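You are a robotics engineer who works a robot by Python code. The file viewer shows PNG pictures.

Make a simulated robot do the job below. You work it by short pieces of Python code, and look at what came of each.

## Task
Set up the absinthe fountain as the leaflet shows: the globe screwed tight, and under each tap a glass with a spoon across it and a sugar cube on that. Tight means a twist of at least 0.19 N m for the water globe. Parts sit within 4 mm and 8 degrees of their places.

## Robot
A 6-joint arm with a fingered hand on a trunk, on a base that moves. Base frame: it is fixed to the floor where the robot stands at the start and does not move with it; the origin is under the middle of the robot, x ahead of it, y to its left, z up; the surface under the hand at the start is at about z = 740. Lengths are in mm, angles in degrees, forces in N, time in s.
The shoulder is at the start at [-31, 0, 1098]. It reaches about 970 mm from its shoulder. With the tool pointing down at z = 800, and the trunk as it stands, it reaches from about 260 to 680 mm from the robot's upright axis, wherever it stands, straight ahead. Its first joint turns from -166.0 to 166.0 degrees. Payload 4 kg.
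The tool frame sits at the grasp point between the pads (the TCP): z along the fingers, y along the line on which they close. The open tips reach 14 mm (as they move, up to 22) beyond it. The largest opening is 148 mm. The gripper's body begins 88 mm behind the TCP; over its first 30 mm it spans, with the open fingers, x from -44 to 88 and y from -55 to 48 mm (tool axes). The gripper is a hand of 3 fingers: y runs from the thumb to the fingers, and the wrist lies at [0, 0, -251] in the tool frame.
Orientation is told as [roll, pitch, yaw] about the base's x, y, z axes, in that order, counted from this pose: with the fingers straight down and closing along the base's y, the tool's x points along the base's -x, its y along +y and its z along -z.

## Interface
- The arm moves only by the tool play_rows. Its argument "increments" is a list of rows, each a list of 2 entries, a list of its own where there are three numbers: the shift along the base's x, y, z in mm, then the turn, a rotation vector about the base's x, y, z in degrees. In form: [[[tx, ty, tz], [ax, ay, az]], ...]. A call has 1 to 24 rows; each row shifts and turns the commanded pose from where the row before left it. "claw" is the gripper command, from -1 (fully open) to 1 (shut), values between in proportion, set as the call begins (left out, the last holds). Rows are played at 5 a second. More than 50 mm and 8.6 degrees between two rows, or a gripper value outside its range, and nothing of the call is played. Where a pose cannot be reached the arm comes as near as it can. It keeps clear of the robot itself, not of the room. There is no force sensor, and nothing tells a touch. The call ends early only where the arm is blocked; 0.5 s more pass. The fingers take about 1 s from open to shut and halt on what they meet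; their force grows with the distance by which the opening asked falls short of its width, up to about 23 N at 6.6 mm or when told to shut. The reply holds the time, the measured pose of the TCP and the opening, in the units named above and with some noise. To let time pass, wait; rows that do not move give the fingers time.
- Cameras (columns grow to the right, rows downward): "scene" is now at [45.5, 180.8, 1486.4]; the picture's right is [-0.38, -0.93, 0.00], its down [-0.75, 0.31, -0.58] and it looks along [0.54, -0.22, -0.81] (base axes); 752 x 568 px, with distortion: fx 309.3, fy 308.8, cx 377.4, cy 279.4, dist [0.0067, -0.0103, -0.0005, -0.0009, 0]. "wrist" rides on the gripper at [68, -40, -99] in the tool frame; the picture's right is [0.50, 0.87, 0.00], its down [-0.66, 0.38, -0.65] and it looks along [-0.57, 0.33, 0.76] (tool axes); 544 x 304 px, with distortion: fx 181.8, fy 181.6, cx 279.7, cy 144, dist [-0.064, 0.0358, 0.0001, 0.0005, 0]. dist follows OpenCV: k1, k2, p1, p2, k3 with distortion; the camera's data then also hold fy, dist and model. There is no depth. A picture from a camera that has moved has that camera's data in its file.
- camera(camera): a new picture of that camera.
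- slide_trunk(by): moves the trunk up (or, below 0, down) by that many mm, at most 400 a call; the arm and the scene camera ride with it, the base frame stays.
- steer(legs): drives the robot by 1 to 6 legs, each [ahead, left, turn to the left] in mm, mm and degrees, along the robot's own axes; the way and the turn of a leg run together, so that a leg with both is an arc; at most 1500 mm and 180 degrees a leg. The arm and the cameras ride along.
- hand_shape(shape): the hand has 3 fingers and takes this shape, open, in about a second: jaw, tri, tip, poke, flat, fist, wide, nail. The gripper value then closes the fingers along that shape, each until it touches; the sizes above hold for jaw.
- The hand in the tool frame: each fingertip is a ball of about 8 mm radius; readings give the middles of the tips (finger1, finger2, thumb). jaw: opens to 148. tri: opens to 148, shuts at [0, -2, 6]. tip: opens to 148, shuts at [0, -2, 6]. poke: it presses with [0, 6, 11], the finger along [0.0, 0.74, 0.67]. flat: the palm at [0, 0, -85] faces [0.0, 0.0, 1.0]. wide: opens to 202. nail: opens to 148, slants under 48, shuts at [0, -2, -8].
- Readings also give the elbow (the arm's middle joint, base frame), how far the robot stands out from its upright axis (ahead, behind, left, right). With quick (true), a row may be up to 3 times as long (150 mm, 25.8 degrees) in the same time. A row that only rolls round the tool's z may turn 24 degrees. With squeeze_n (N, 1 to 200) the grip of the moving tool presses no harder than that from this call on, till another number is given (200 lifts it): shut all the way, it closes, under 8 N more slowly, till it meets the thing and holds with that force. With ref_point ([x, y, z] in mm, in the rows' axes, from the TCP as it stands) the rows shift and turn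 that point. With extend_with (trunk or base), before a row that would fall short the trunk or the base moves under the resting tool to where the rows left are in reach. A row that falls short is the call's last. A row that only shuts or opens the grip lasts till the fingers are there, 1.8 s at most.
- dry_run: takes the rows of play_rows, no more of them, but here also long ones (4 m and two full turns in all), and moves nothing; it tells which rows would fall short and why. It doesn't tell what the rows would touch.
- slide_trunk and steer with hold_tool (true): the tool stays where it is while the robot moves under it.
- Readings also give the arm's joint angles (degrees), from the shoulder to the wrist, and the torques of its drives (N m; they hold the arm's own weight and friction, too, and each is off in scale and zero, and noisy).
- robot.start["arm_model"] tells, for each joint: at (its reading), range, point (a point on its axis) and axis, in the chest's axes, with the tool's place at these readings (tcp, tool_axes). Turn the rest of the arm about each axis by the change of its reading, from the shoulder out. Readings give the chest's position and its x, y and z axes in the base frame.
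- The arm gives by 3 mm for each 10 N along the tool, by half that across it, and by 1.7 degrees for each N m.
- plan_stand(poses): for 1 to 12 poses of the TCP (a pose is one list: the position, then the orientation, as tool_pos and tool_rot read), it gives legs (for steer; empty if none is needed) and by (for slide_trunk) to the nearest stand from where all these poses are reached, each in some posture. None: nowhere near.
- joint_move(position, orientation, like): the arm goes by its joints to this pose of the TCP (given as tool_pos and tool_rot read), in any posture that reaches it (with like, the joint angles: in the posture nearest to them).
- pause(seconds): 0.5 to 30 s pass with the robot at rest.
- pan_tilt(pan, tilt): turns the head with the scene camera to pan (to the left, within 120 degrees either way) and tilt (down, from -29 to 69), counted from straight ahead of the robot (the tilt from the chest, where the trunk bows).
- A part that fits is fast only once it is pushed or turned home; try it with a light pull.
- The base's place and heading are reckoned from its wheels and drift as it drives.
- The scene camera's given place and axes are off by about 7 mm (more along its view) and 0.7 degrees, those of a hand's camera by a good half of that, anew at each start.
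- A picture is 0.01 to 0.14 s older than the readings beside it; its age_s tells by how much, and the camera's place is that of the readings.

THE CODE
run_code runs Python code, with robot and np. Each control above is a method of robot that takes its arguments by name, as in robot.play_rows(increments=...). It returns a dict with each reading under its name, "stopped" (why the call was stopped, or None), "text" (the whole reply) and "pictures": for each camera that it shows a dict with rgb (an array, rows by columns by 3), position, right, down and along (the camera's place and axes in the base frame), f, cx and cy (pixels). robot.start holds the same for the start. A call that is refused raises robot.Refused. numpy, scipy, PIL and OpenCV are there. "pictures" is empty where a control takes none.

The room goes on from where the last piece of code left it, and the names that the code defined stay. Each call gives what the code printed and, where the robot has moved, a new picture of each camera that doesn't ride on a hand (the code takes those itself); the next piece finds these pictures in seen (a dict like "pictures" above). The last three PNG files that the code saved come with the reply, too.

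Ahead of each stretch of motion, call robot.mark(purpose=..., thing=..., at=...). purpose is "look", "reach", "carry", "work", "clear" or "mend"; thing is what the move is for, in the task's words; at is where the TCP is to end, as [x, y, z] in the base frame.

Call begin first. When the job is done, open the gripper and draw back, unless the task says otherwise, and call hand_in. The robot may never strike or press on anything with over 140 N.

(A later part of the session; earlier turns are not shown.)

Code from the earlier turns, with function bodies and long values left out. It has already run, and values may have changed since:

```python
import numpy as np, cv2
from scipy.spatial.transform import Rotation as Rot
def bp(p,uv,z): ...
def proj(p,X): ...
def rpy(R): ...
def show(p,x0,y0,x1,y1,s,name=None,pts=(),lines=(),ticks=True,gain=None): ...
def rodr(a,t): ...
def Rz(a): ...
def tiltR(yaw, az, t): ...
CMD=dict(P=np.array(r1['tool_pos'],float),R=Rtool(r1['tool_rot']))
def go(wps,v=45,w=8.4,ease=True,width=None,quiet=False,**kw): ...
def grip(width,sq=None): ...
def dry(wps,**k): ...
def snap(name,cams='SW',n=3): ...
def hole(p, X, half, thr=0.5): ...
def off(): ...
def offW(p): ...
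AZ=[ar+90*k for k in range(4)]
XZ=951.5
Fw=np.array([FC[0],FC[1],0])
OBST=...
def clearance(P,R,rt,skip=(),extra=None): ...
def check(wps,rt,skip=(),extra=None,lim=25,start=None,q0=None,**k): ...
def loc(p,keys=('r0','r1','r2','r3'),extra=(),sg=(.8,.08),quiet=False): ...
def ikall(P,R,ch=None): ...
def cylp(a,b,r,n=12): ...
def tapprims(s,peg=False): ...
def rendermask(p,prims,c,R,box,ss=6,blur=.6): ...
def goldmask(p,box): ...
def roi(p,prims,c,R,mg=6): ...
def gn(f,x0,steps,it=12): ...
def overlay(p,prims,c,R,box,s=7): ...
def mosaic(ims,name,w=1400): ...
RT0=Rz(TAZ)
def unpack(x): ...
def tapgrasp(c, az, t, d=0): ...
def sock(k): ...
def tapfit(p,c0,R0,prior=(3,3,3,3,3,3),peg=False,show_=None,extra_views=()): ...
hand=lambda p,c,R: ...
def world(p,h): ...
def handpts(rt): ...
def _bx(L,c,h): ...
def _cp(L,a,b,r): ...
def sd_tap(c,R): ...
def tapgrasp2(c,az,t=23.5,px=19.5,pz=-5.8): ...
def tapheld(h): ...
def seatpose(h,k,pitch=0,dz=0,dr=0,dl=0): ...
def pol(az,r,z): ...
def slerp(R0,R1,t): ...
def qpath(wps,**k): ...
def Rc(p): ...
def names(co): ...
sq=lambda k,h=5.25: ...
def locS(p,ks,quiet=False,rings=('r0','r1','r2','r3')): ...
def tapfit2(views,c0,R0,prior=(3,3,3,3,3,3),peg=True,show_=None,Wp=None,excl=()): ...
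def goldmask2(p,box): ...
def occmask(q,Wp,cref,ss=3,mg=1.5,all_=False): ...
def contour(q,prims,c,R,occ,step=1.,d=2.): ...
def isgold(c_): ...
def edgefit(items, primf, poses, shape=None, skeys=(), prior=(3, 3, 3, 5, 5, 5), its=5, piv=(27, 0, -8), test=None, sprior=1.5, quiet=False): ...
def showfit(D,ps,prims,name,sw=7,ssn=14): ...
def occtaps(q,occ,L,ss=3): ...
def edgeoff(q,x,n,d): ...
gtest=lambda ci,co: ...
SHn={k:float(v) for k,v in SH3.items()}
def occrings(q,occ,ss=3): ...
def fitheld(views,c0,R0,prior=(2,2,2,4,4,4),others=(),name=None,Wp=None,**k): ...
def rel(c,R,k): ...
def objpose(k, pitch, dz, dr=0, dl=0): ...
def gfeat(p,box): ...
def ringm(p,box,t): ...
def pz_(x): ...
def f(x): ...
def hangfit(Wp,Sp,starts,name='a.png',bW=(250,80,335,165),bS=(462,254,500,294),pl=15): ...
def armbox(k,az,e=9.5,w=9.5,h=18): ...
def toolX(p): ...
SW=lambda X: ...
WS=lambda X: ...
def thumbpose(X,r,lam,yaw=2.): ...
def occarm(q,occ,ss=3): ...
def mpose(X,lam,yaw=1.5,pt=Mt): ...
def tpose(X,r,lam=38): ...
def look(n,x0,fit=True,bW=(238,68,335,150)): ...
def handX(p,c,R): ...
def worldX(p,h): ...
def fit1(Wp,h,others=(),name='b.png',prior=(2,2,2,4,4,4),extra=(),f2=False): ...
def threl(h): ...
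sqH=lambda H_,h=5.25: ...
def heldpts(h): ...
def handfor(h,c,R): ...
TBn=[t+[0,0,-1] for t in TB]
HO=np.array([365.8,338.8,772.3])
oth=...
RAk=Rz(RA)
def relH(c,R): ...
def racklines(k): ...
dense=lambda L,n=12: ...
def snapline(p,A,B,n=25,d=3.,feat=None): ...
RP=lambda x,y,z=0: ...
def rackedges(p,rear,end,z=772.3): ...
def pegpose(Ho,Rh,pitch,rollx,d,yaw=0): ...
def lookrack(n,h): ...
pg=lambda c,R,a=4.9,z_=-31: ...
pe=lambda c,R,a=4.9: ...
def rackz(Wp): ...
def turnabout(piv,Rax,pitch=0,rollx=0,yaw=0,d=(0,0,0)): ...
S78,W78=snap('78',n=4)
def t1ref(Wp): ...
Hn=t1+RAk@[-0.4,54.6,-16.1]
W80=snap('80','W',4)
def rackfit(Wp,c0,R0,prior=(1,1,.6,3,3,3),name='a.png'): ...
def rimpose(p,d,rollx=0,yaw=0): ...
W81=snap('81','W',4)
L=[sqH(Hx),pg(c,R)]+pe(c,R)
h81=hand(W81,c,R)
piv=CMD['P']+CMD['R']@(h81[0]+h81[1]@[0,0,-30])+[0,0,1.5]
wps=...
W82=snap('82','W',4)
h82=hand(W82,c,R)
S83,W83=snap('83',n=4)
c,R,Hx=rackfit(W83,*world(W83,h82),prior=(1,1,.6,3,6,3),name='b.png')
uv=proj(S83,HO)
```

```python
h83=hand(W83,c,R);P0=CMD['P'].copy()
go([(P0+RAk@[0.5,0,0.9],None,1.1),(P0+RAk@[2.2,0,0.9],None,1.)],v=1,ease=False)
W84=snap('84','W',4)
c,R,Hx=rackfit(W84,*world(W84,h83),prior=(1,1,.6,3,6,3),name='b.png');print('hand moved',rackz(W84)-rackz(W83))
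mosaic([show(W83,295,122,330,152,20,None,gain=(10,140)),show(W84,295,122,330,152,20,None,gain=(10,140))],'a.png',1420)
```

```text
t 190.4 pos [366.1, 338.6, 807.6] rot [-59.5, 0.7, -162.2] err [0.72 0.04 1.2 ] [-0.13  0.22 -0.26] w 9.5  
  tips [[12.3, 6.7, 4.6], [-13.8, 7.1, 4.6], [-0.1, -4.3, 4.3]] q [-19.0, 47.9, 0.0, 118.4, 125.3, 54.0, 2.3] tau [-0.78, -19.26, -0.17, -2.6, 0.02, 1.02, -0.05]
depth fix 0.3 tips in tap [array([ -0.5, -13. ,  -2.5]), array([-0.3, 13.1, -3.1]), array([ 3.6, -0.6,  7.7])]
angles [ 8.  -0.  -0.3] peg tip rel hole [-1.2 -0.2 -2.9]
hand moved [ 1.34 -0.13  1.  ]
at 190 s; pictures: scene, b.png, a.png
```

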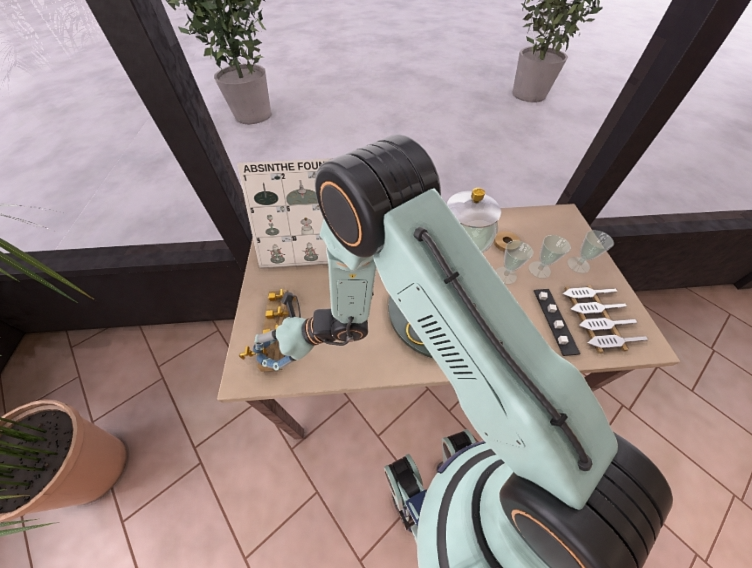

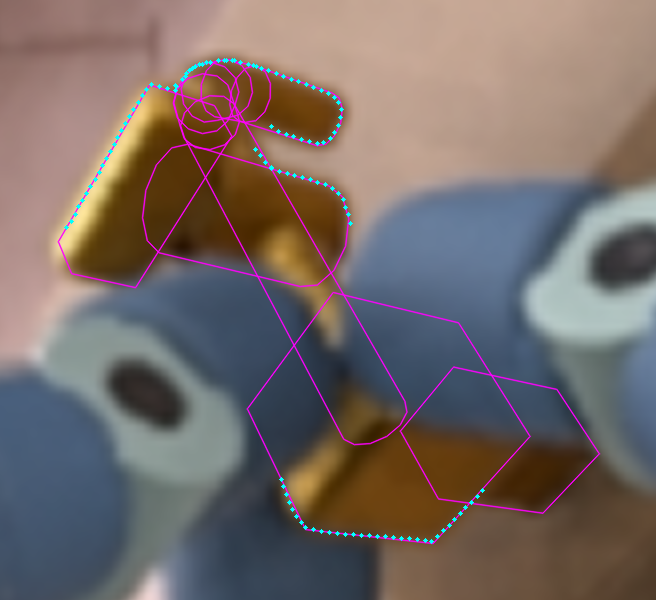

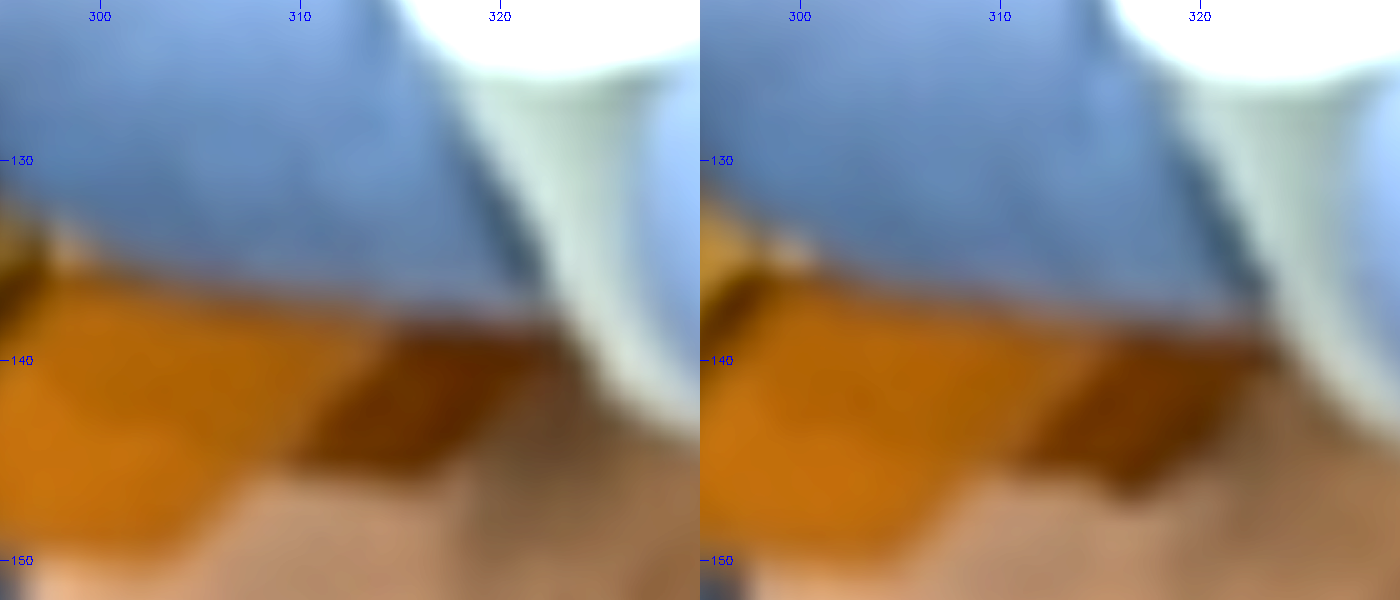

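```python
h84=hand(W84,c,R)
piv=CMD['P']+CMD['R']@(h84[0]+h84[1]@[0,0,-30])
wps=[(*turnabout(piv,RAk,-1,0,0,[0,0,-2.2]),2.3),(*turnabout(piv,RAk,-4,0,0,[-0.1,0,-5.2]),2.3)]
go(wps,v=2.3,w=2.5,ease=False)
W85=snap('85','W',4)
c,R,Hx=rackfit(W85,*world(W85,h84),prior=(1,1,.6,3,6,3),name='b.png');print('hand moved',rackz(W85)-rackz(W84))
mosaic([show(W84,295,122,330,152,20,None,gain=(10,140)),show(W85,295,122,330,152,20,None,gain=(10,140))],'a.png',1420)
```

```text
t 191.4 pos [366.3, 335.8, 801.9] rot [-63.5, 1.0, -162.2] err [ 0.12 -0.36  0.6 ] [-0.04 -0.13 -0.2 ] w 9.5  
  tips [[13.9, 7.3, 4.5], [-13.8, 7.1, 4.6], [-0.1, -4.3, 4.3]] q [-17.8, 50.8, 0.0, 118.1, 125.7, 59.8, -0.5] tau [-0.56, -19.23, -0.4, -2.0, -0.07, 1.27, -0.09]
depth fix -2.4 tips in tap [array([ -0.1, -14.3,  -2.8]), array([ 0.2, 13.4, -3.4]), array([ 3.9, -0. ,  7.7])]
angles [ 5.5  0.4 -0.9] peg tip rel hole [-1.2 -0.  -7.4]
hand moved [-1.27  0.27 -4.43]
at 191 s; pictures: scene, b.png, a.png
```

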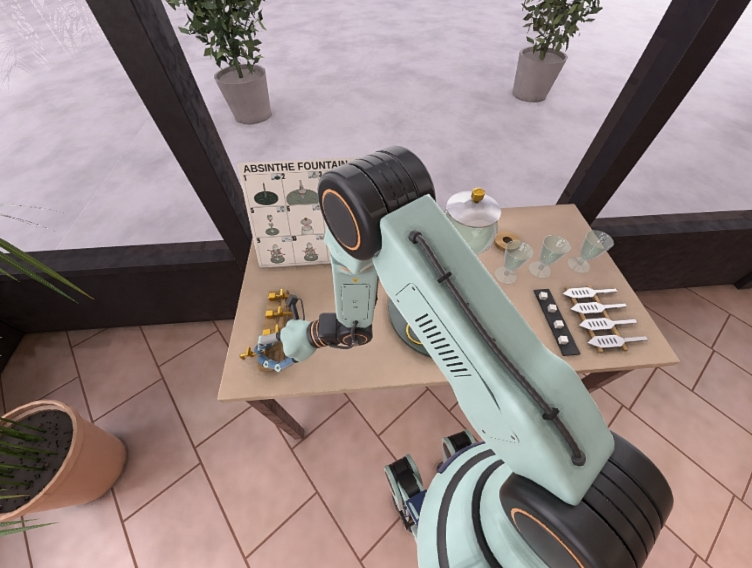

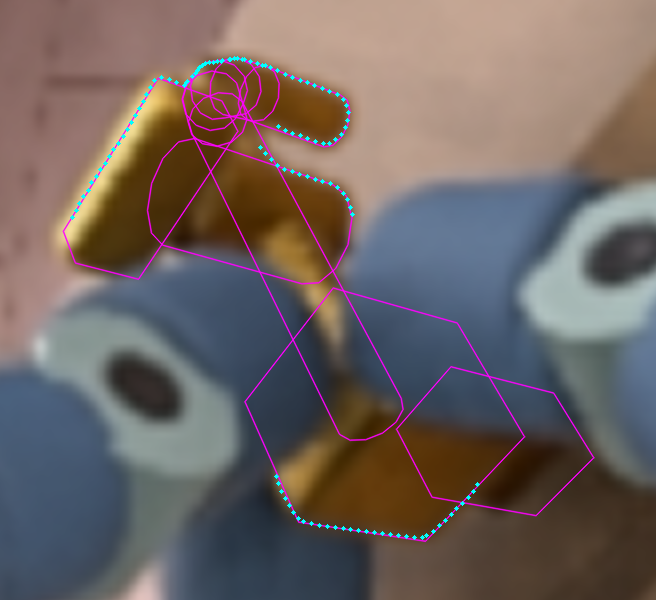

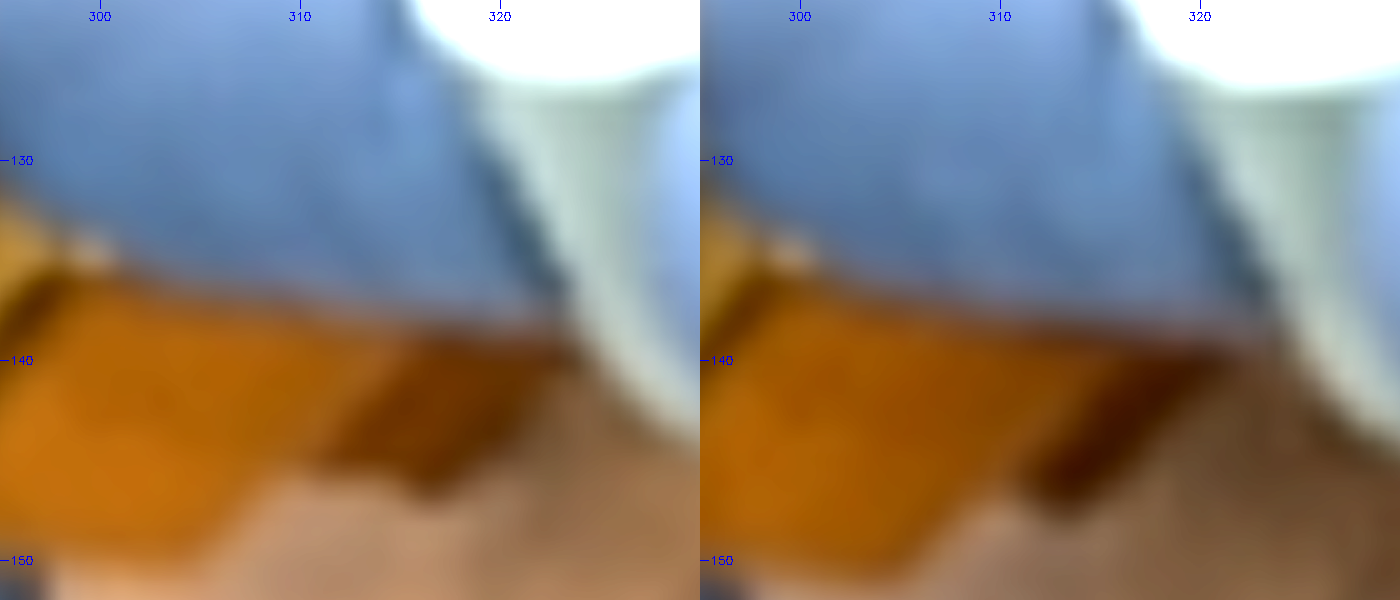

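```python
h85=hand(W85,c,R)
piv=CMD['P']+CMD['R']@(h85[0]+h85[1]@[0,0,-26])
wps=[(*turnabout(piv,RAk,-2.5,0,0,[0,0,-3.5]),3.6),(*turnabout(piv,RAk,-3,0,0,[0,0,-9.8]),3.2)]
check(wps,[16,16,5],skip=('tap0',),lim=12)
go(wps,v=3.3,w=2.5,ease=False)
W86=snap('86','W',4)
c,R,Hx=rackfit(W86,*world(W86,h85),prior=(1,1,.6,3,6,3),name='b.png');print('hand moved',rackz(W86)-rackz(W85))
mosaic([show(W85,295,122,330,157,20,None,gain=(10,140)),show(W86,295,122,330,157,20,None,gain=(10,140))],'a.png',1420)
```

```text
rows 5 ikerr 0.0 armclear 132 qmin [-17.  52. 117. 125.  62.  -2.] qmax [-17.  54. 118. 125.  64.  -1.] maxstep 1.2
   {'tap1': (4.9, 'f1mid', [366.0, 335.0, 799.0]), 'rack': (-3.2, 'f2mid', [367.0, 335.0, 791.0])}
t 192.5 pos [367.0, 335.1, 792.7] rot [-66.4, 0.8, -162.2] err [0.32 0.54 1.2 ] [-0.14 -0.05 -0.15] w 9.9  
  tips [[13.9, 7.3, 4.5], [-13.8, 7.1, 4.6], [-0.1, -4.3, 4.3]] q [-16.8, 53.9, 0.0, 116.9, 125.4, 63.9, -1.9] tau [-0.84, -17.96, -0.26, -2.02, -0.05, 0.64, -0.05]
depth fix -1.6 tips in tap [array([ -0.2, -14.1,  -3.4]), array([ 0.3, 13.6, -3.7]), array([ 4.3, -0. ,  7.1])]
angles [ 0.3  0.2 -0.4] peg tip rel hole [ -0.5  -0.3 -15.4]
hand moved [-1.99  0.06 -8.72]
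at 193 s; pictures: scene, b.png, a.png
```

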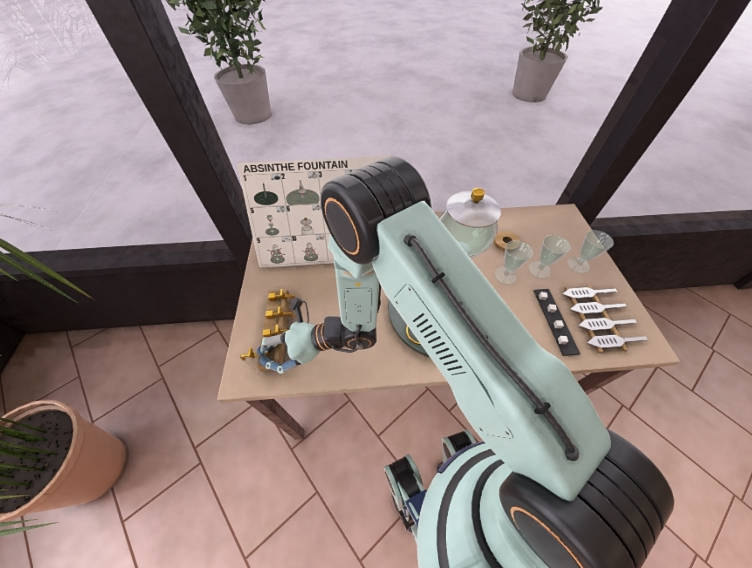

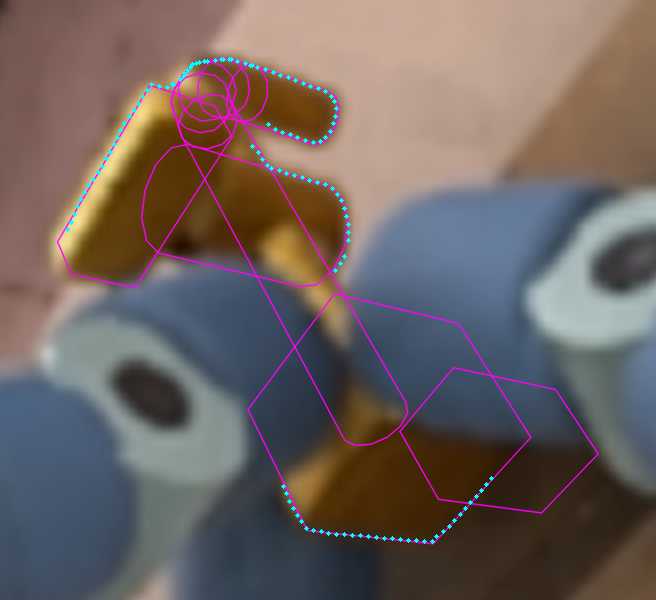

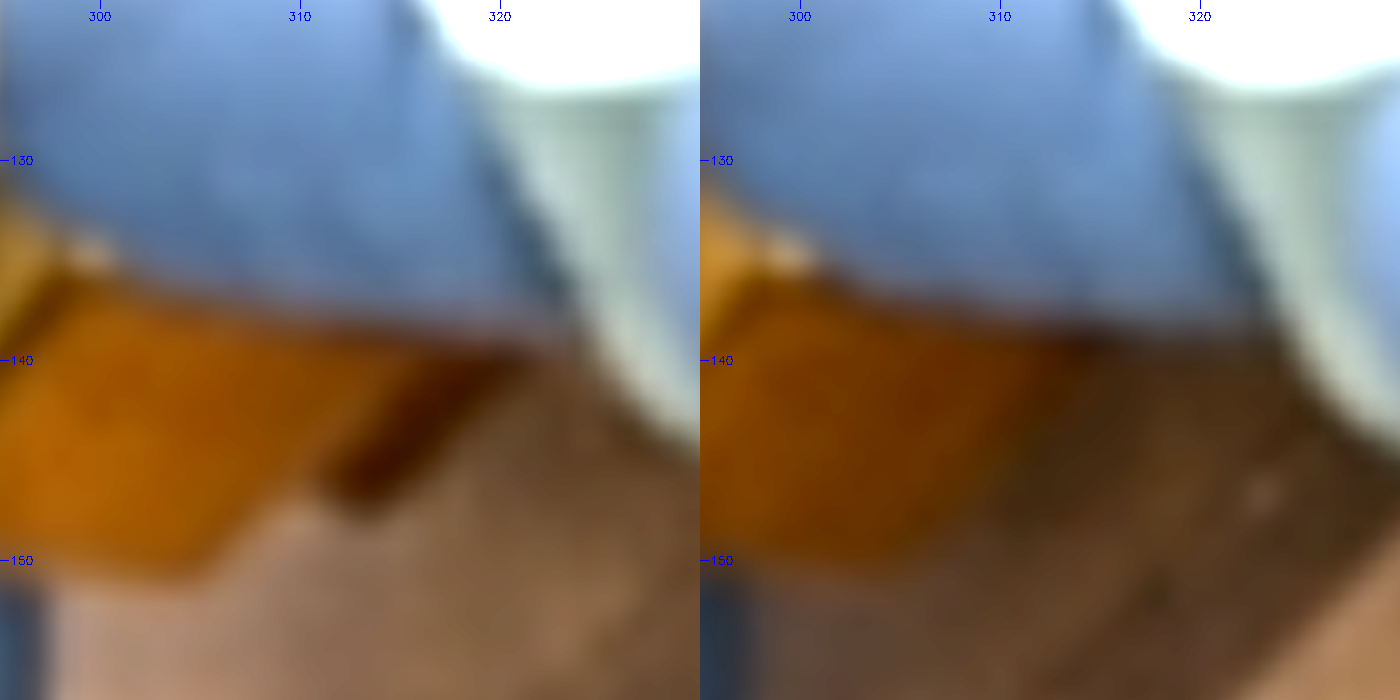

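```python
H0=np.array([365.8,338.8,772.4])
def g1(c,Rt,t=30.,px=20.3,pz=-5.3):
    R=Rt@tiltR(90,0,t);return c+Rt@[px,0,pz]-R@[0,5.4,6.2],R
Rt0=RAk@rodr([0,1,0],np.radians(3));ct0=H0+Rt0@[0,0,16.3]
OBST['tap0']=sd_tap(ct0,Rt0)
Pg,Rg=g1(ct0,Rt0);print(Pg,ikall(Pg,Rg),ikall(Pg+[0,0,45],Rg))
P0=CMD['P'].copy();Rr0=CMD['R'].copy()
w1=[(P0+RAk@[-2,0,3],Rr0,4),(P0+RAk@[-8,0,20],slerp(Rr0,Rg,.1),12),(P0+RAk@[2,0,46],slerp(Rr0,Rg,.42),14)]
q=check(w1,23.5,lim=14)
pre=Pg+RAk@[3.5,0,14]
w2=[(Pg+RAk@[0,0,42],slerp(Rr0,Rg,.8),16),(Pg+RAk@[4,0,24],Rg,12),(pre,Rg,8)]
check(w2,48.5,lim=14,start=w1[-1][:2],q0=q);dry(w1+w2)
for dz,dy in ((3,1),(0,0)): print(dz,{k:(round(float(v[0]),1),str(v[1])) for k,v in clearance(Pg+RAk@[0,dy,dz],Rg,48.5).items() if v[0]<15})
```

```text
[356.58 366.04 784.58] [-45.  76.  34. -21.  94. 157.] [-45.  70.  38. -20.  96. 157.]
rows 8 ikerr 0.0 armclear 131 qmin [-30.  34. 109.  51.  15.  -2.] qmax [-16.  53. 120. 125.  64.  89.] maxstep 18.9
   {'tap1': (3.9, 'f1mid', [368.0, 331.0, 800.0]), 'rack': (-1.5, 'f2dist', [367.0, 333.0, 795.0]), 'tap0': (3.8, 'f1tip', [367.0, 333.0, 795.0])}
rows 10 ikerr 0.0 armclear 257 qmin [-45.  35.  33. -20.  16. 105.] qmax [-31.  75. 107.  35.  96. 158.] maxstep 13.4
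   {'tap1': (8.4, 'f1tip', [355.0, 369.0, 799.0]), 'tap0': (3.4, 'f3tip', [355.0, 369.0, 799.0])}
every row is in reach
fingertips at the last pose, as now bent (base frame): [[370.0, 365.0, 799.0], [345.0, 357.0, 799.0], [355.0, 370.0, 793.0]]
3 {'table': (8.4, 'f3tip'), 'tap1': (0.0, 'f1tip'), 'tap0': (0.6, 'f3tip')}
0 {'table': (5.4, 'f3tip'), 'tap1': (-2.1, 'f1tip'), 'rack': (12.7, 'f1tip'), 'tap0': (1.4, 'f3tip')}
at 193 s; pictures: scene
```

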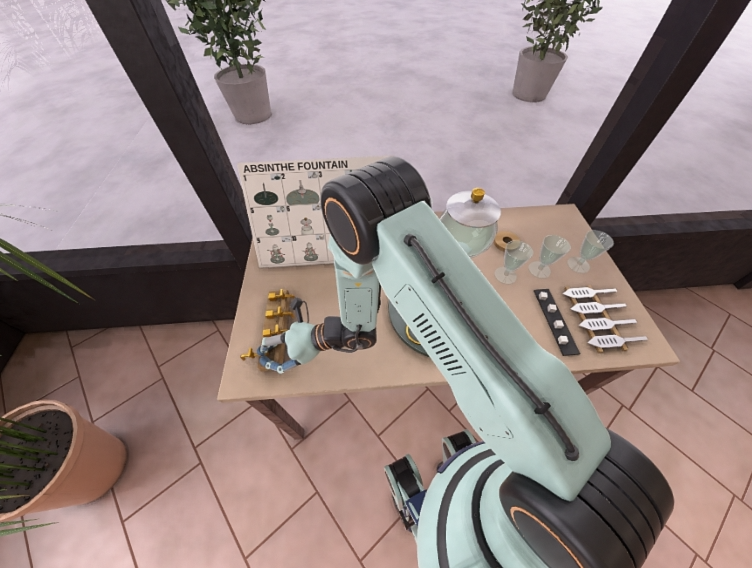

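```python
def sd_tap(c,R):
    c=np.array(c,float)
    def f(X):
        L=(X-c)@R
        return np.min([_bx(L,[0,0,-8],[7.9,7.9,8.2]),_cp(L,[0,0,-6.6],[48,0,-6.6],3.7),_cp(L,[48,0,-6.6],[55.6,0,-14],3.7),_cp(L,[55.6,0,-14],[55.6,0,-25.5],3.7),_cp(L,[28.4,0,-8],[28.4,0,1],5.9),_bx(L,[28.4,0,8.7],[2.7,10,4])],axis=0)
    return f
for i in (1,2,3): OBST['tap%d'%i]=sd_tap(TBn[i],RT0@Rz(5 if i==1 else 0))
OBST['tap0']=sd_tap(ct0,Rt0)
robot.mark(purpose='mend',thing='tap 1 (grip it anew from the spout side)',at=[float(x) for x in np.round(Pg)])
go(w1,width=31,quiet=True)
go(w2,width=81)
S87,W87=snap('87',n=4)
def fitfree(Wp,c0,R0,prior=(2,2,1,2,3,3),others=(),name='a.png',f2=False):
    for i in range(2):
        ps,s=edgefit([(Wp,0,occtaps(Wp,occmask(Wp,Wp,c0,all_=f2),others))],lambda s:tapprims(s),[(c0,R0)],SHn,prior=prior,test=lambda ci,co:(ci>45)&(ci-co>30),piv=(20,0,-8),quiet=i==0);c0,R0=ps[0]
    if name: showfit(edgefit.D,ps,tapprims(s,True),name,sw=8)
    return c0,R0
c,R=fitfree(W87,ct0+offW(W87),Rt0,others=oth)
print('angles',Rot.from_matrix(RAk.T@R).as_euler('yxz',degrees=True).round(1),'block',((c-offW(W87)-ct0)@RAk).round(1),'offW',offW(W87)@RAk,'off',off()@RAk)
show(W87,180,20,420,220,5,'b.png');
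```

```text
t 197.1 pos [355.0, 369.4, 799.1] rot [32.8, 0.1, -161.3] err [-0.48  0.04  0.5 ] [ 0.24  0.02 -0.05] w 80.6  
  tips [[41.2, 23.8, 6.4], [-41.2, 23.9, 5.8], [-0.1, -49.2, 5.5]] q [-45.0, 75.3, 0.0, 32.6, -20.4, 96.0, 156.7] tau [-1.6, -24.87, -0.13, -6.12, -0.24, 0.46, -0.08]
 d [ 0.04 -0.01  0.04 -0.    0.01 -0.02] sd [0.19 0.14 0.17 0.3  0.19 0.16]
 n [253] rms 0.42
angles [ 4.7 -0.1 -0.4] block [0.5 1.1 1.5] offW [ 2.41 -0.7  -0.01] off [0.2  0.44 0.5 ]
at 197 s; pictures: scene, a.png, b.png
```

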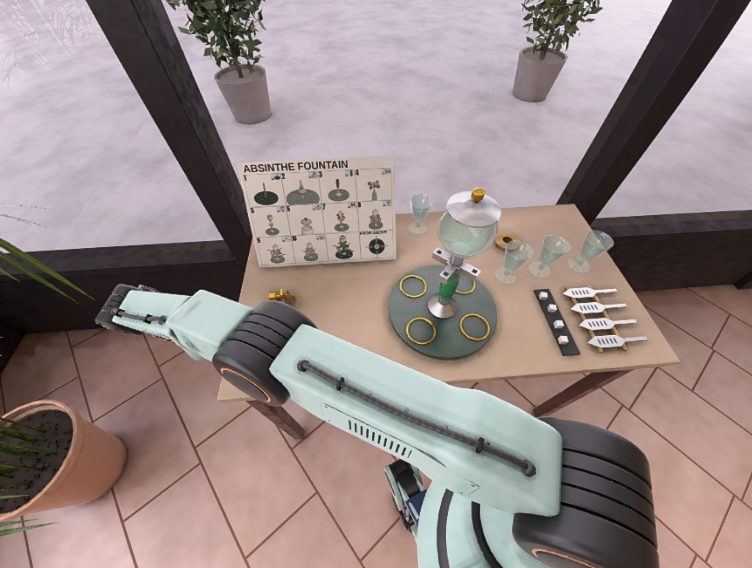

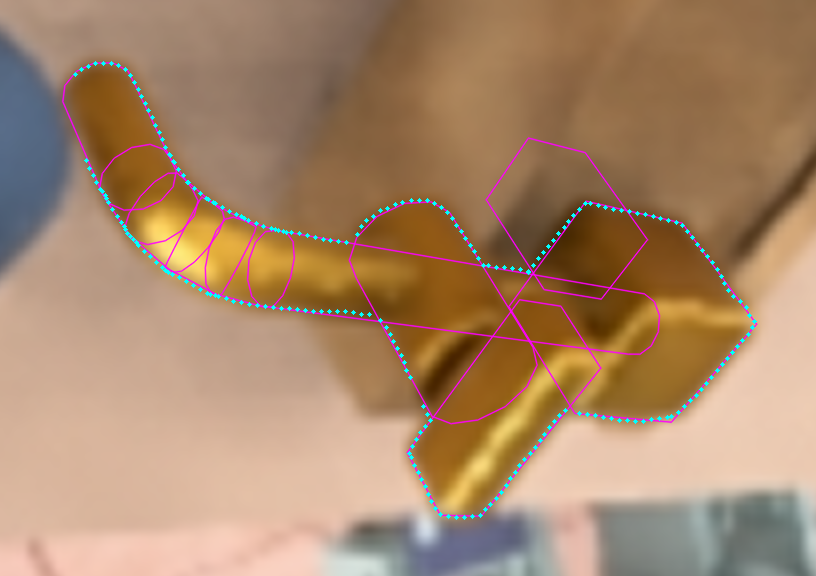

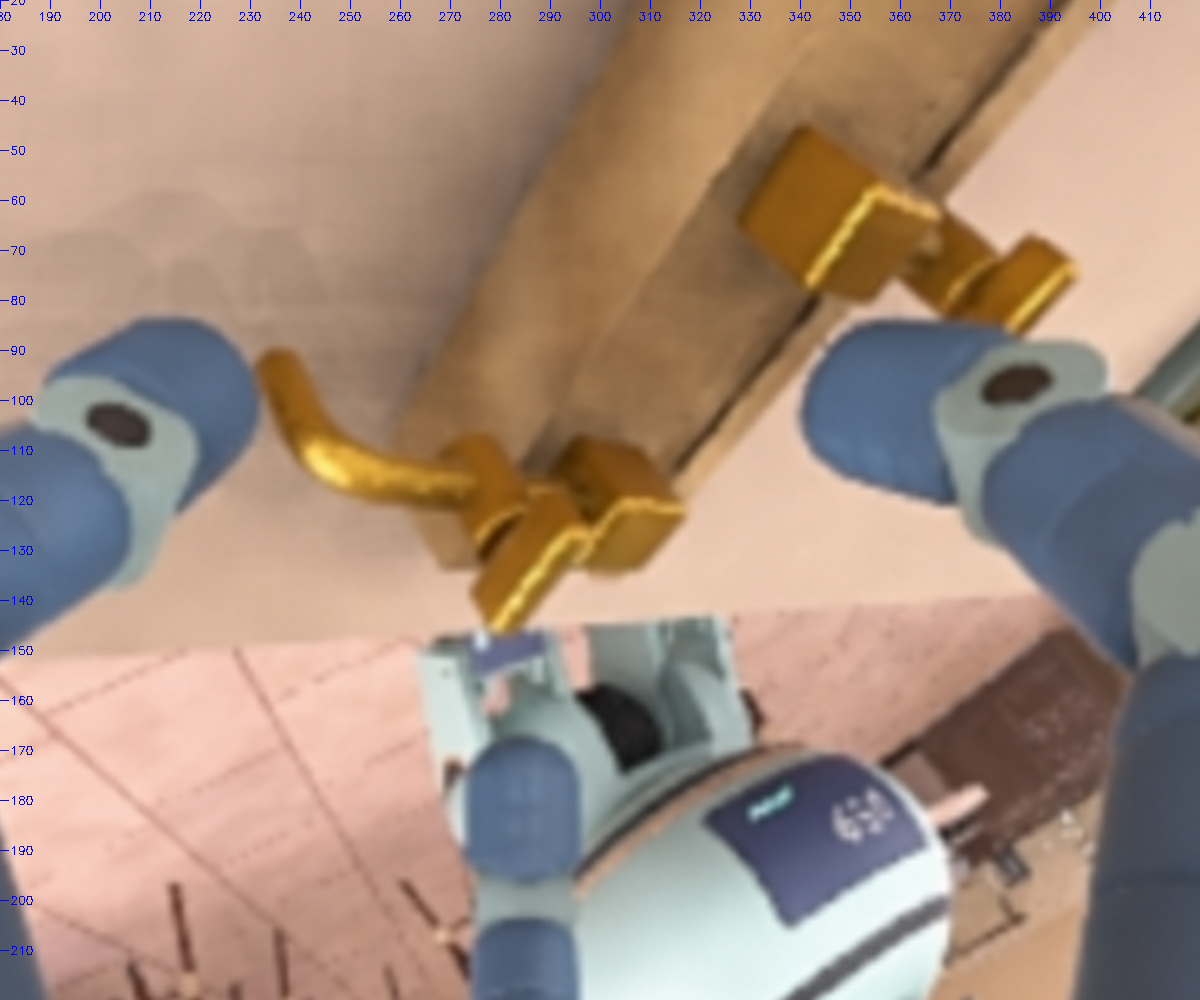

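```python
cq=c-offW(W87);Rq=RAk@rodr([0,1,0],np.radians(4.2))
Pg,Rg=g1(cq,Rq,t=29.5);print(Pg,ikall(Pg,Rg))
go([(Pg+RAk@[0.8,0.9,3.6],Rg,5.5)],v=5.5,ease=False,quiet=True)
go([(Pg,Rg,2)],v=2,ease=False,width=0,squeeze_n=8)
grip(0);grip(0)
W88=snap('88','W',4)
def fitg1(Wp,c0,R0,prior=(2,2,2,3,4,3),others=(),name='a.png',extra=()):
    for i in range(2):
        it=[(q,0,occrings(q,occtaps(q,occmask(q,Wp,c0+R0@[27,0,-8],mg=1.8 if q['cam']=='wrist' else .5),others))) for q in (Wp,)+tuple(extra)]
        ps,s=edgefit(it,lambda s:tapprims(s,True),[(c0,R0)],SHn,prior=prior,test=lambda ci,co:(ci>45)&(ci-co>30),piv=(25,0,-8),quiet=i==0);c0,R0=ps[0]
    if name: showfit(edgefit.D,ps,tapprims(s,True),name,sw=8,ssn=16)
    tp_,R_=toolX(Wp);print(' tips in tap',[((tp_+R_@t_-c0)@R0).round(1) for t_ in Wp['tips']]);h=handX(Wp,c0,R0);threl(h)
    return c0,R0,h
c,R,h88=fitg1(W88,cq+offW(W88),Rq,others=oth)
print('angles',Rot.from_matrix(RAk.T@R).as_euler('yxz',degrees=True).round(1))
show(W88,200,50,380,190,6.5,'b.png');
```

```text
[355.47 366.03 785.6 ] [-45.  77.  32. -21.  96. 157.]
t 198.8 pos [356.0, 366.1, 785.4] rot [33.8, -0.1, -161.1] err [ 0.52  0.04 -0.2 ] [-0.17  0.09  0.15] w 68.3  
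  tips [[32.4, 19.1, 6.0], [-33.2, 19.8, 6.2], [0.2, -46.9, 5.8]] q [-44.9, 77.4, 0.0, 30.7, -20.8, 96.6, 156.5] tau [-1.25, -24.71, -0.52, -5.88, -0.42, 0.6, 0.02]
t 199.5 pos [355.9, 366.2, 785.5] rot [33.8, -0.1, -161.1] err [ 0.42  0.14 -0.1 ] [-0.17  0.09  0.15] w 55.1  
  tips [[21.3, 12.7, 6.4], [-22.1, 12.7, 5.6], [0.2, -46.9, 5.8]] q [-44.9, 77.4, 0.0, 30.7, -20.8, 96.6, 156.5] tau [-1.82, -24.43, -0.69, -6.2, -0.36, 0.69, -0.02]
t 200.3 pos [356.0, 366.0, 785.4] rot [33.8, -0.1, -161.1] err [ 0.52 -0.06 -0.2 ] [-0.17  0.09  0.15] w 42.5  
  tips [[11.5, 7.4, 6.1], [-10.7, 6.6, 6.6], [0.2, -46.9, 5.8]] q [-44.9, 77.4, 0.0, 30.7, -20.8, 96.6, 156.5] tau [-2.04, -25.0, -0.56, -5.91, -0.32, 0.45, 0.04]
 d [ 0.01  0.01 -0.01 -0.04  0.02 -0.01] sd [0.2  0.18 0.16 0.33 0.28 0.31]
 n [209] rms 0.34
 tips in tap [array([ 18.1, -12.6,  -4.1]), array([18.6,  9.6, -4.4]), array([ 65.9,  -0.9, -29.5])]
hand axis in tap: lean out 28.6  side -1.3 tool x in tap [-0.   -1.   -0.02]
angles [ 5.1 -1.4  0.4]
at 200 s; pictures: scene, a.png, b.png
```

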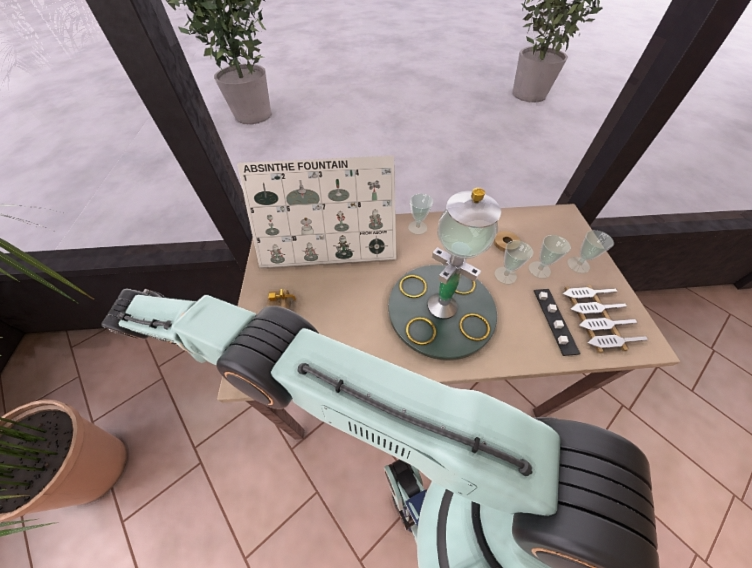

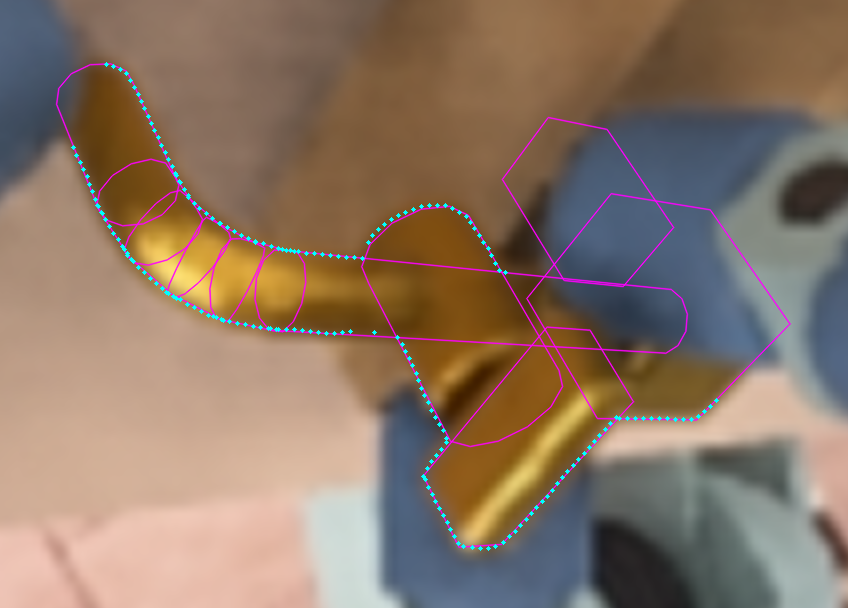

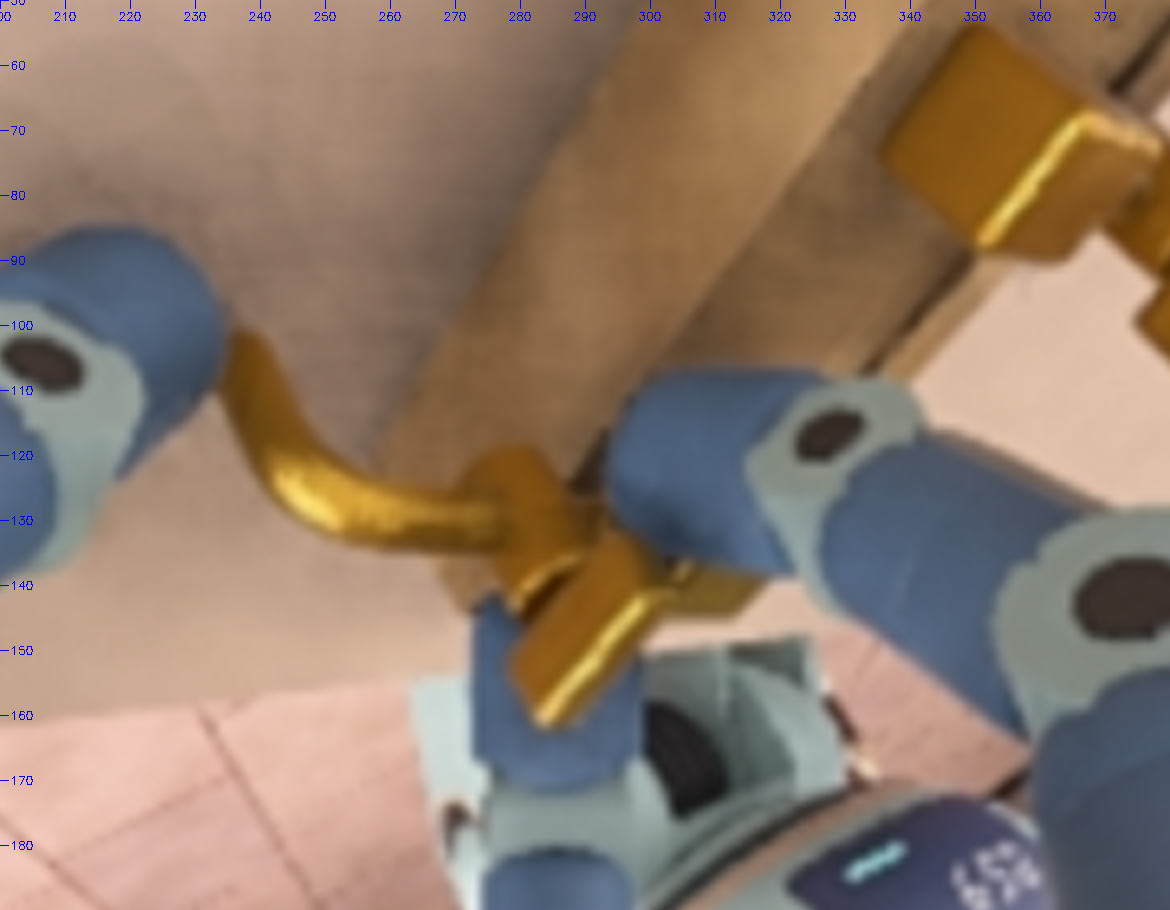

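```python
grip(0)
W89=snap('89','W',4)
c,R,h89=fitg1(W89,*worldX(W89,h88),others=oth,name=None)
st=0
robot.mark(purpose='carry',thing='tap 1',at=[float(x) for x in np.round(g1(sock(st)+[0,0,16],Rz(AZ[st]),26)[0])])
up=RAk@rodr([0,1,0],np.radians(3))@[0,0,1.]
go([(CMD['P']+up*17,None,6),(CMD['P']+up*17+[0,0,24],None,14)],v=8,ease=False)
W90=snap('90','W',6)
c,R,h90=fitg1(W90,*worldX(W90,h89),others=oth)
print('angles',Rot.from_matrix(RAk.T@R).as_euler('yxz',degrees=True).round(1))
mosaic([show(W89,225,60,345,175,5.8,None),show(W90,225,60,345,175,5.8,None)],'b.png',1420)
```

```text
t 201.0 pos [356.1, 365.7, 785.3] rot [33.6, -0.1, -161.3] err [ 0.62 -0.36 -0.3 ] [ 0.02  0.15 -0.05] w 39.7  
  tips [[7.2, 5.4, 6.1], [-9.5, 5.5, 6.8], [-0.2, -45.8, 5.6]] q [-44.9, 77.2, 0.0, 31.0, -20.7, 96.4, 156.6] tau [-2.33, -25.76, -0.43, -6.46, -0.28, 0.24, 0.01]
 d [ 0.03 -0.03  0.03 -0.03  0.04  0.03] sd [0.22 0.24 0.2  0.41 0.55 0.5 ]
 n [188] rms 0.38
 tips in tap [array([19. , -8.1, -5.2]), array([18.7,  8.6, -5.3]), array([ 64.5,  -0.3, -28.6])]
hand axis in tap: lean out 28.0  side -1.9 tool x in tap [-0.01 -1.   -0.03]
t 202.5 pos [353.5, 365.7, 826.1] rot [33.7, -0.1, -161.2] err [-1.68 -1.16 -0.5 ] [-0.07  0.12  0.05] w 38.3  
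  tips [[7.1, 4.2, 4.8], [-7.6, 3.1, 5.5], [-0.4, -44.7, 6.4]] q [-45.4, 72.2, 0.0, 34.8, -20.6, 97.8, 156.6] tau [-1.98, -24.79, -0.33, -6.87, -0.34, 0.65, -0.06]
 d [-0.24  0.03 -0.11  0.32  1.2   1.13] sd [0.2  0.24 0.23 0.41 0.41 0.42]
 n [184] rms 0.34
 tips in tap [array([19.5, -8. , -3.6]), array([20.5,  6.7, -4.2]), array([ 64.6,  -0.6, -22.7])]
hand axis in tap: lean out 21.3  side -2.1 tool x in tap [-0.02 -1.   -0.03]
angles [12.4 -1.6  1.3]
at 202 s; pictures: scene, a.png, b.png
```

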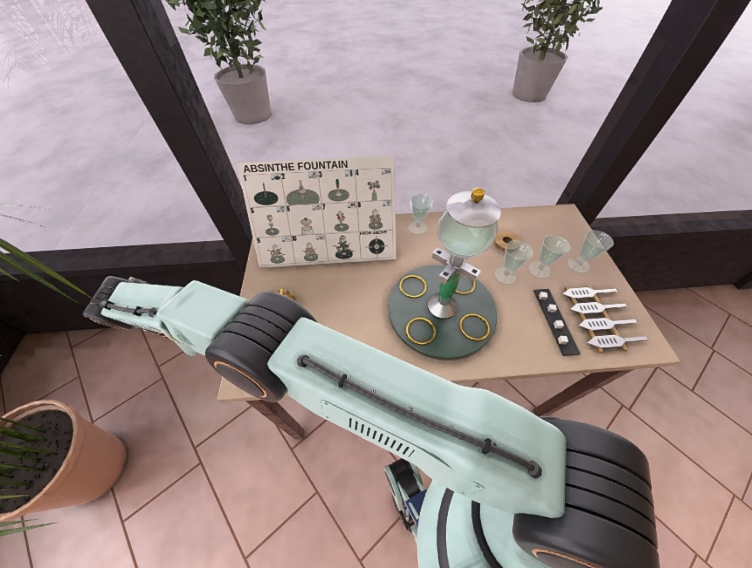

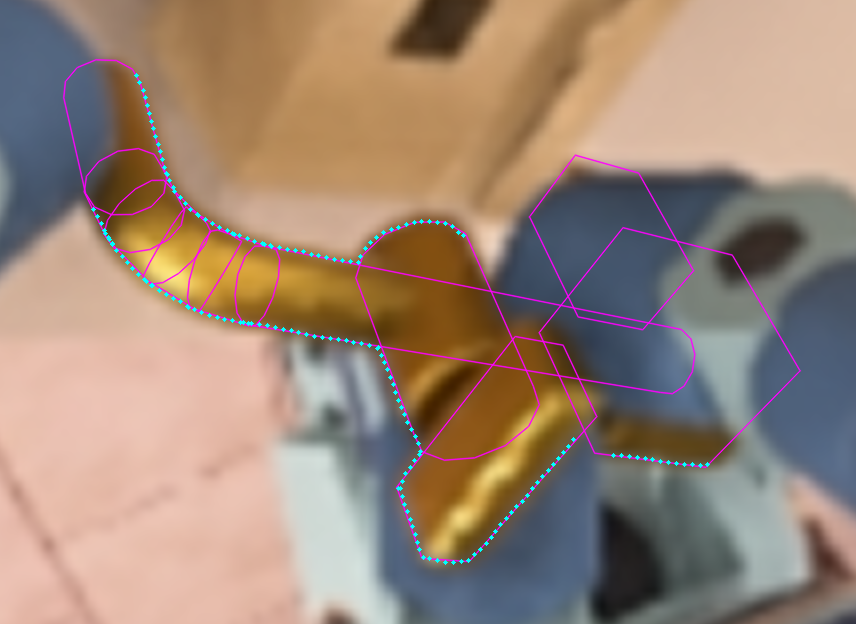

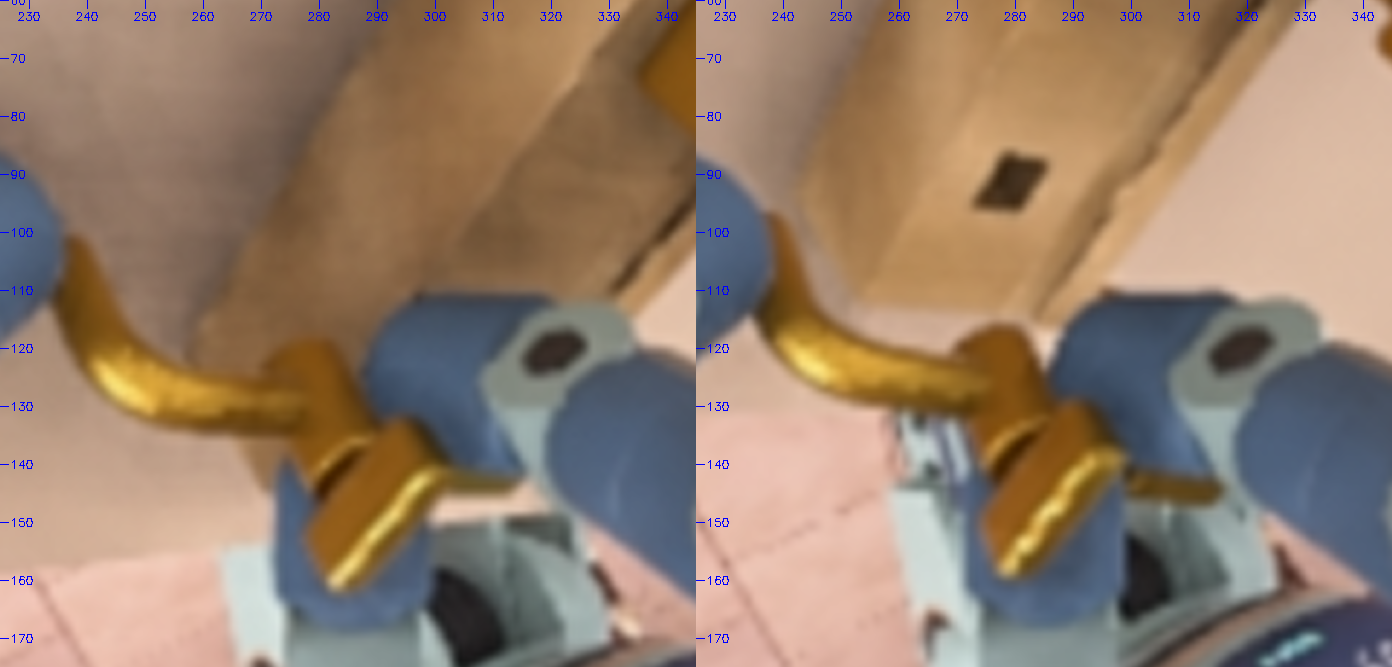

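```python
del OBST['tap0']
# the cross from the unobstructed scene picture
loc(S87,keys=('r0','r1','r2','r3'))
obs_={k:bp(S87,hole(S87,sock(k),8.5)[0],XZ) for k in (0,1,2)}
for k,X in obs_.items(): print(k,((X-sock(k))@Rz(AZ[k])).round(2))
DAZ=2.0
def sockN(k): return Fw+Rz(AZ[k]+DAZ)[:,0]*45.3+[0,0,XZ]
def RS(k): return Rz(AZ[k]+DAZ)
Ps,Rs=handfor(h90,*pegpose(sockN(st),RS(st),3.5,4,[2,0,21]));print(Ps,rpy(Rs),ikall(Ps,Rs))
Rn=CMD['R'].copy()
wps=[(CMD['P']+[25,-22,55],slerp(Rn,Rs,.12)),(pol(104,235,985),slerp(Rn,Rs,.6)),(pol(78,135,1010),slerp(Rn,Rs,.92),36),(pol(67,95,1006),Rs,20),(Ps,Rs,12)]
check(wps,[8,8,45],extra=heldpts(h90),lim=60);dry(wps)
P,R=handfor(h90,*pegpose(sockN(st),RS(st),1,0,[0,0,-15]));print({k:(round(float(v[0]),1),str(v[1])) for k,v in clearance(P,R,[8,8,45]).items() if v[0]<25})
```

```text
loc S87 4 [-0.    0.05  0.   -0.01  0.    0.  ] res 0.04
0 [-0.27  1.85  0.  ]
1 [-0.79  1.61  0.  ]
2 [-0.2   2.13  0.  ]
[ 654.9     6.35 1001.28] [ 24.89  -5.84 154.7 ] [  7.  32.  78.  -9.  85. 146.]
rows 17 ikerr 0.0 armclear 123 qmin [-45.  32.  38. -20.  85. 146.] qmax [  7.  70.  78.  -8.  97. 159.] maxstep 3.3
   {'table': (59.1, 'f3tip', [360.0, 363.0, 837.0]), 'stem': (48.0, 'held', [655.0, 6.0, 1001.0]), 'globe': (6.3, 'held', [655.0, 6.0, 1001.0]), 'cross': (19.0, 'held', [655.0, 6.0, 1001.0]), 'lid': (19.8, 'palm', [655.0, 6.0, 1001.0]), 'tap1': (47.0, 'held', [364.0, 359.0, 847.0]), 'rack': (37.8, 'held', [360.0, 363.0, 837.0])}
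every row is in reach
fingertips at the last pose, as now bent (base frame): [[659.0, -2.0, 998.0], [645.0, 4.0, 999.0], [669.0, 42.0, 977.0]]
{'globe': (5.9, 'palm'), 'cross': (6.2, 'f1tip'), 'lid': (24.5, 'palm')}
at 202 s; pictures: scene
```

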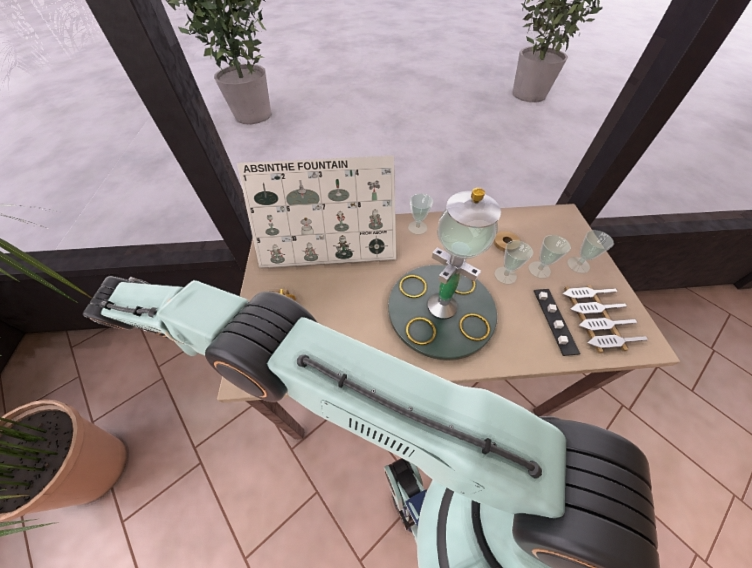

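```python
DAZ=2.35
Ps,Rs=handfor(h90,*pegpose(sockN(st),RS(st),3.0,4,[2,0,17]))
wps=[(CMD['P']+[25,-22,55],slerp(Rn,Rs,.12)),(pol(104,235,985),slerp(Rn,Rs,.6)),(pol(78,135,1006),slerp(Rn,Rs,.92),38),(pol(68,95,1002),Rs,22),(Ps,Rs,13)]
go(wps)
S91,W91=snap('91',n=6)
sqN=lambda k,h=5.3:[sockN(k)+RS(k)@[a*h,b*h,0] for a,b in [(1,1),(1,-1),(-1,-1),(-1,1),(1,1)]]
c,R,h91=fitg1(W91,*worldX(W91,h90))
show(W91,225,50,385,175,8,'b.png',lines=[sqN(k) for k in range(4)]);
uv=proj(S91,sockN(st));show(S91,uv[0]-45,uv[1]-45,uv[0]+30,uv[1]+25,14,'c.png',lines=[sqN(st)]);
```

```text
t 206.1 pos [653.7, 6.7, 996.6] rot [24.5, -5.8, 154.8] err [-0.68  0.34 -0.9 ] [-0.1  -0.01 -0.27] w 38.3  
  tips [[7.5, 5.2, 5.9], [-7.7, 5.0, 6.3], [0.2, -44.4, 5.8]] q [6.6, 31.6, 0.0, 78.7, -8.7, 84.2, 145.5] tau [0.8, -19.97, -0.51, -6.79, -0.33, 0.53, -0.03]
 d [ 0.01 -0.05  0.06  0.05  0.12  0.11] sd [0.2  0.22 0.23 0.41 0.38 0.37]
 n [187] rms 0.40
 tips in tap [array([18.8, -8.2, -4.5]), array([18.9,  7. , -4.8]), array([ 65.1,  -1. , -22.2])]
hand axis in tap: lean out 21.1  side -0.8 tool x in tap [-0.01 -1.   -0.01]
at 206 s; pictures: scene, a.png, b.png, c.png
```

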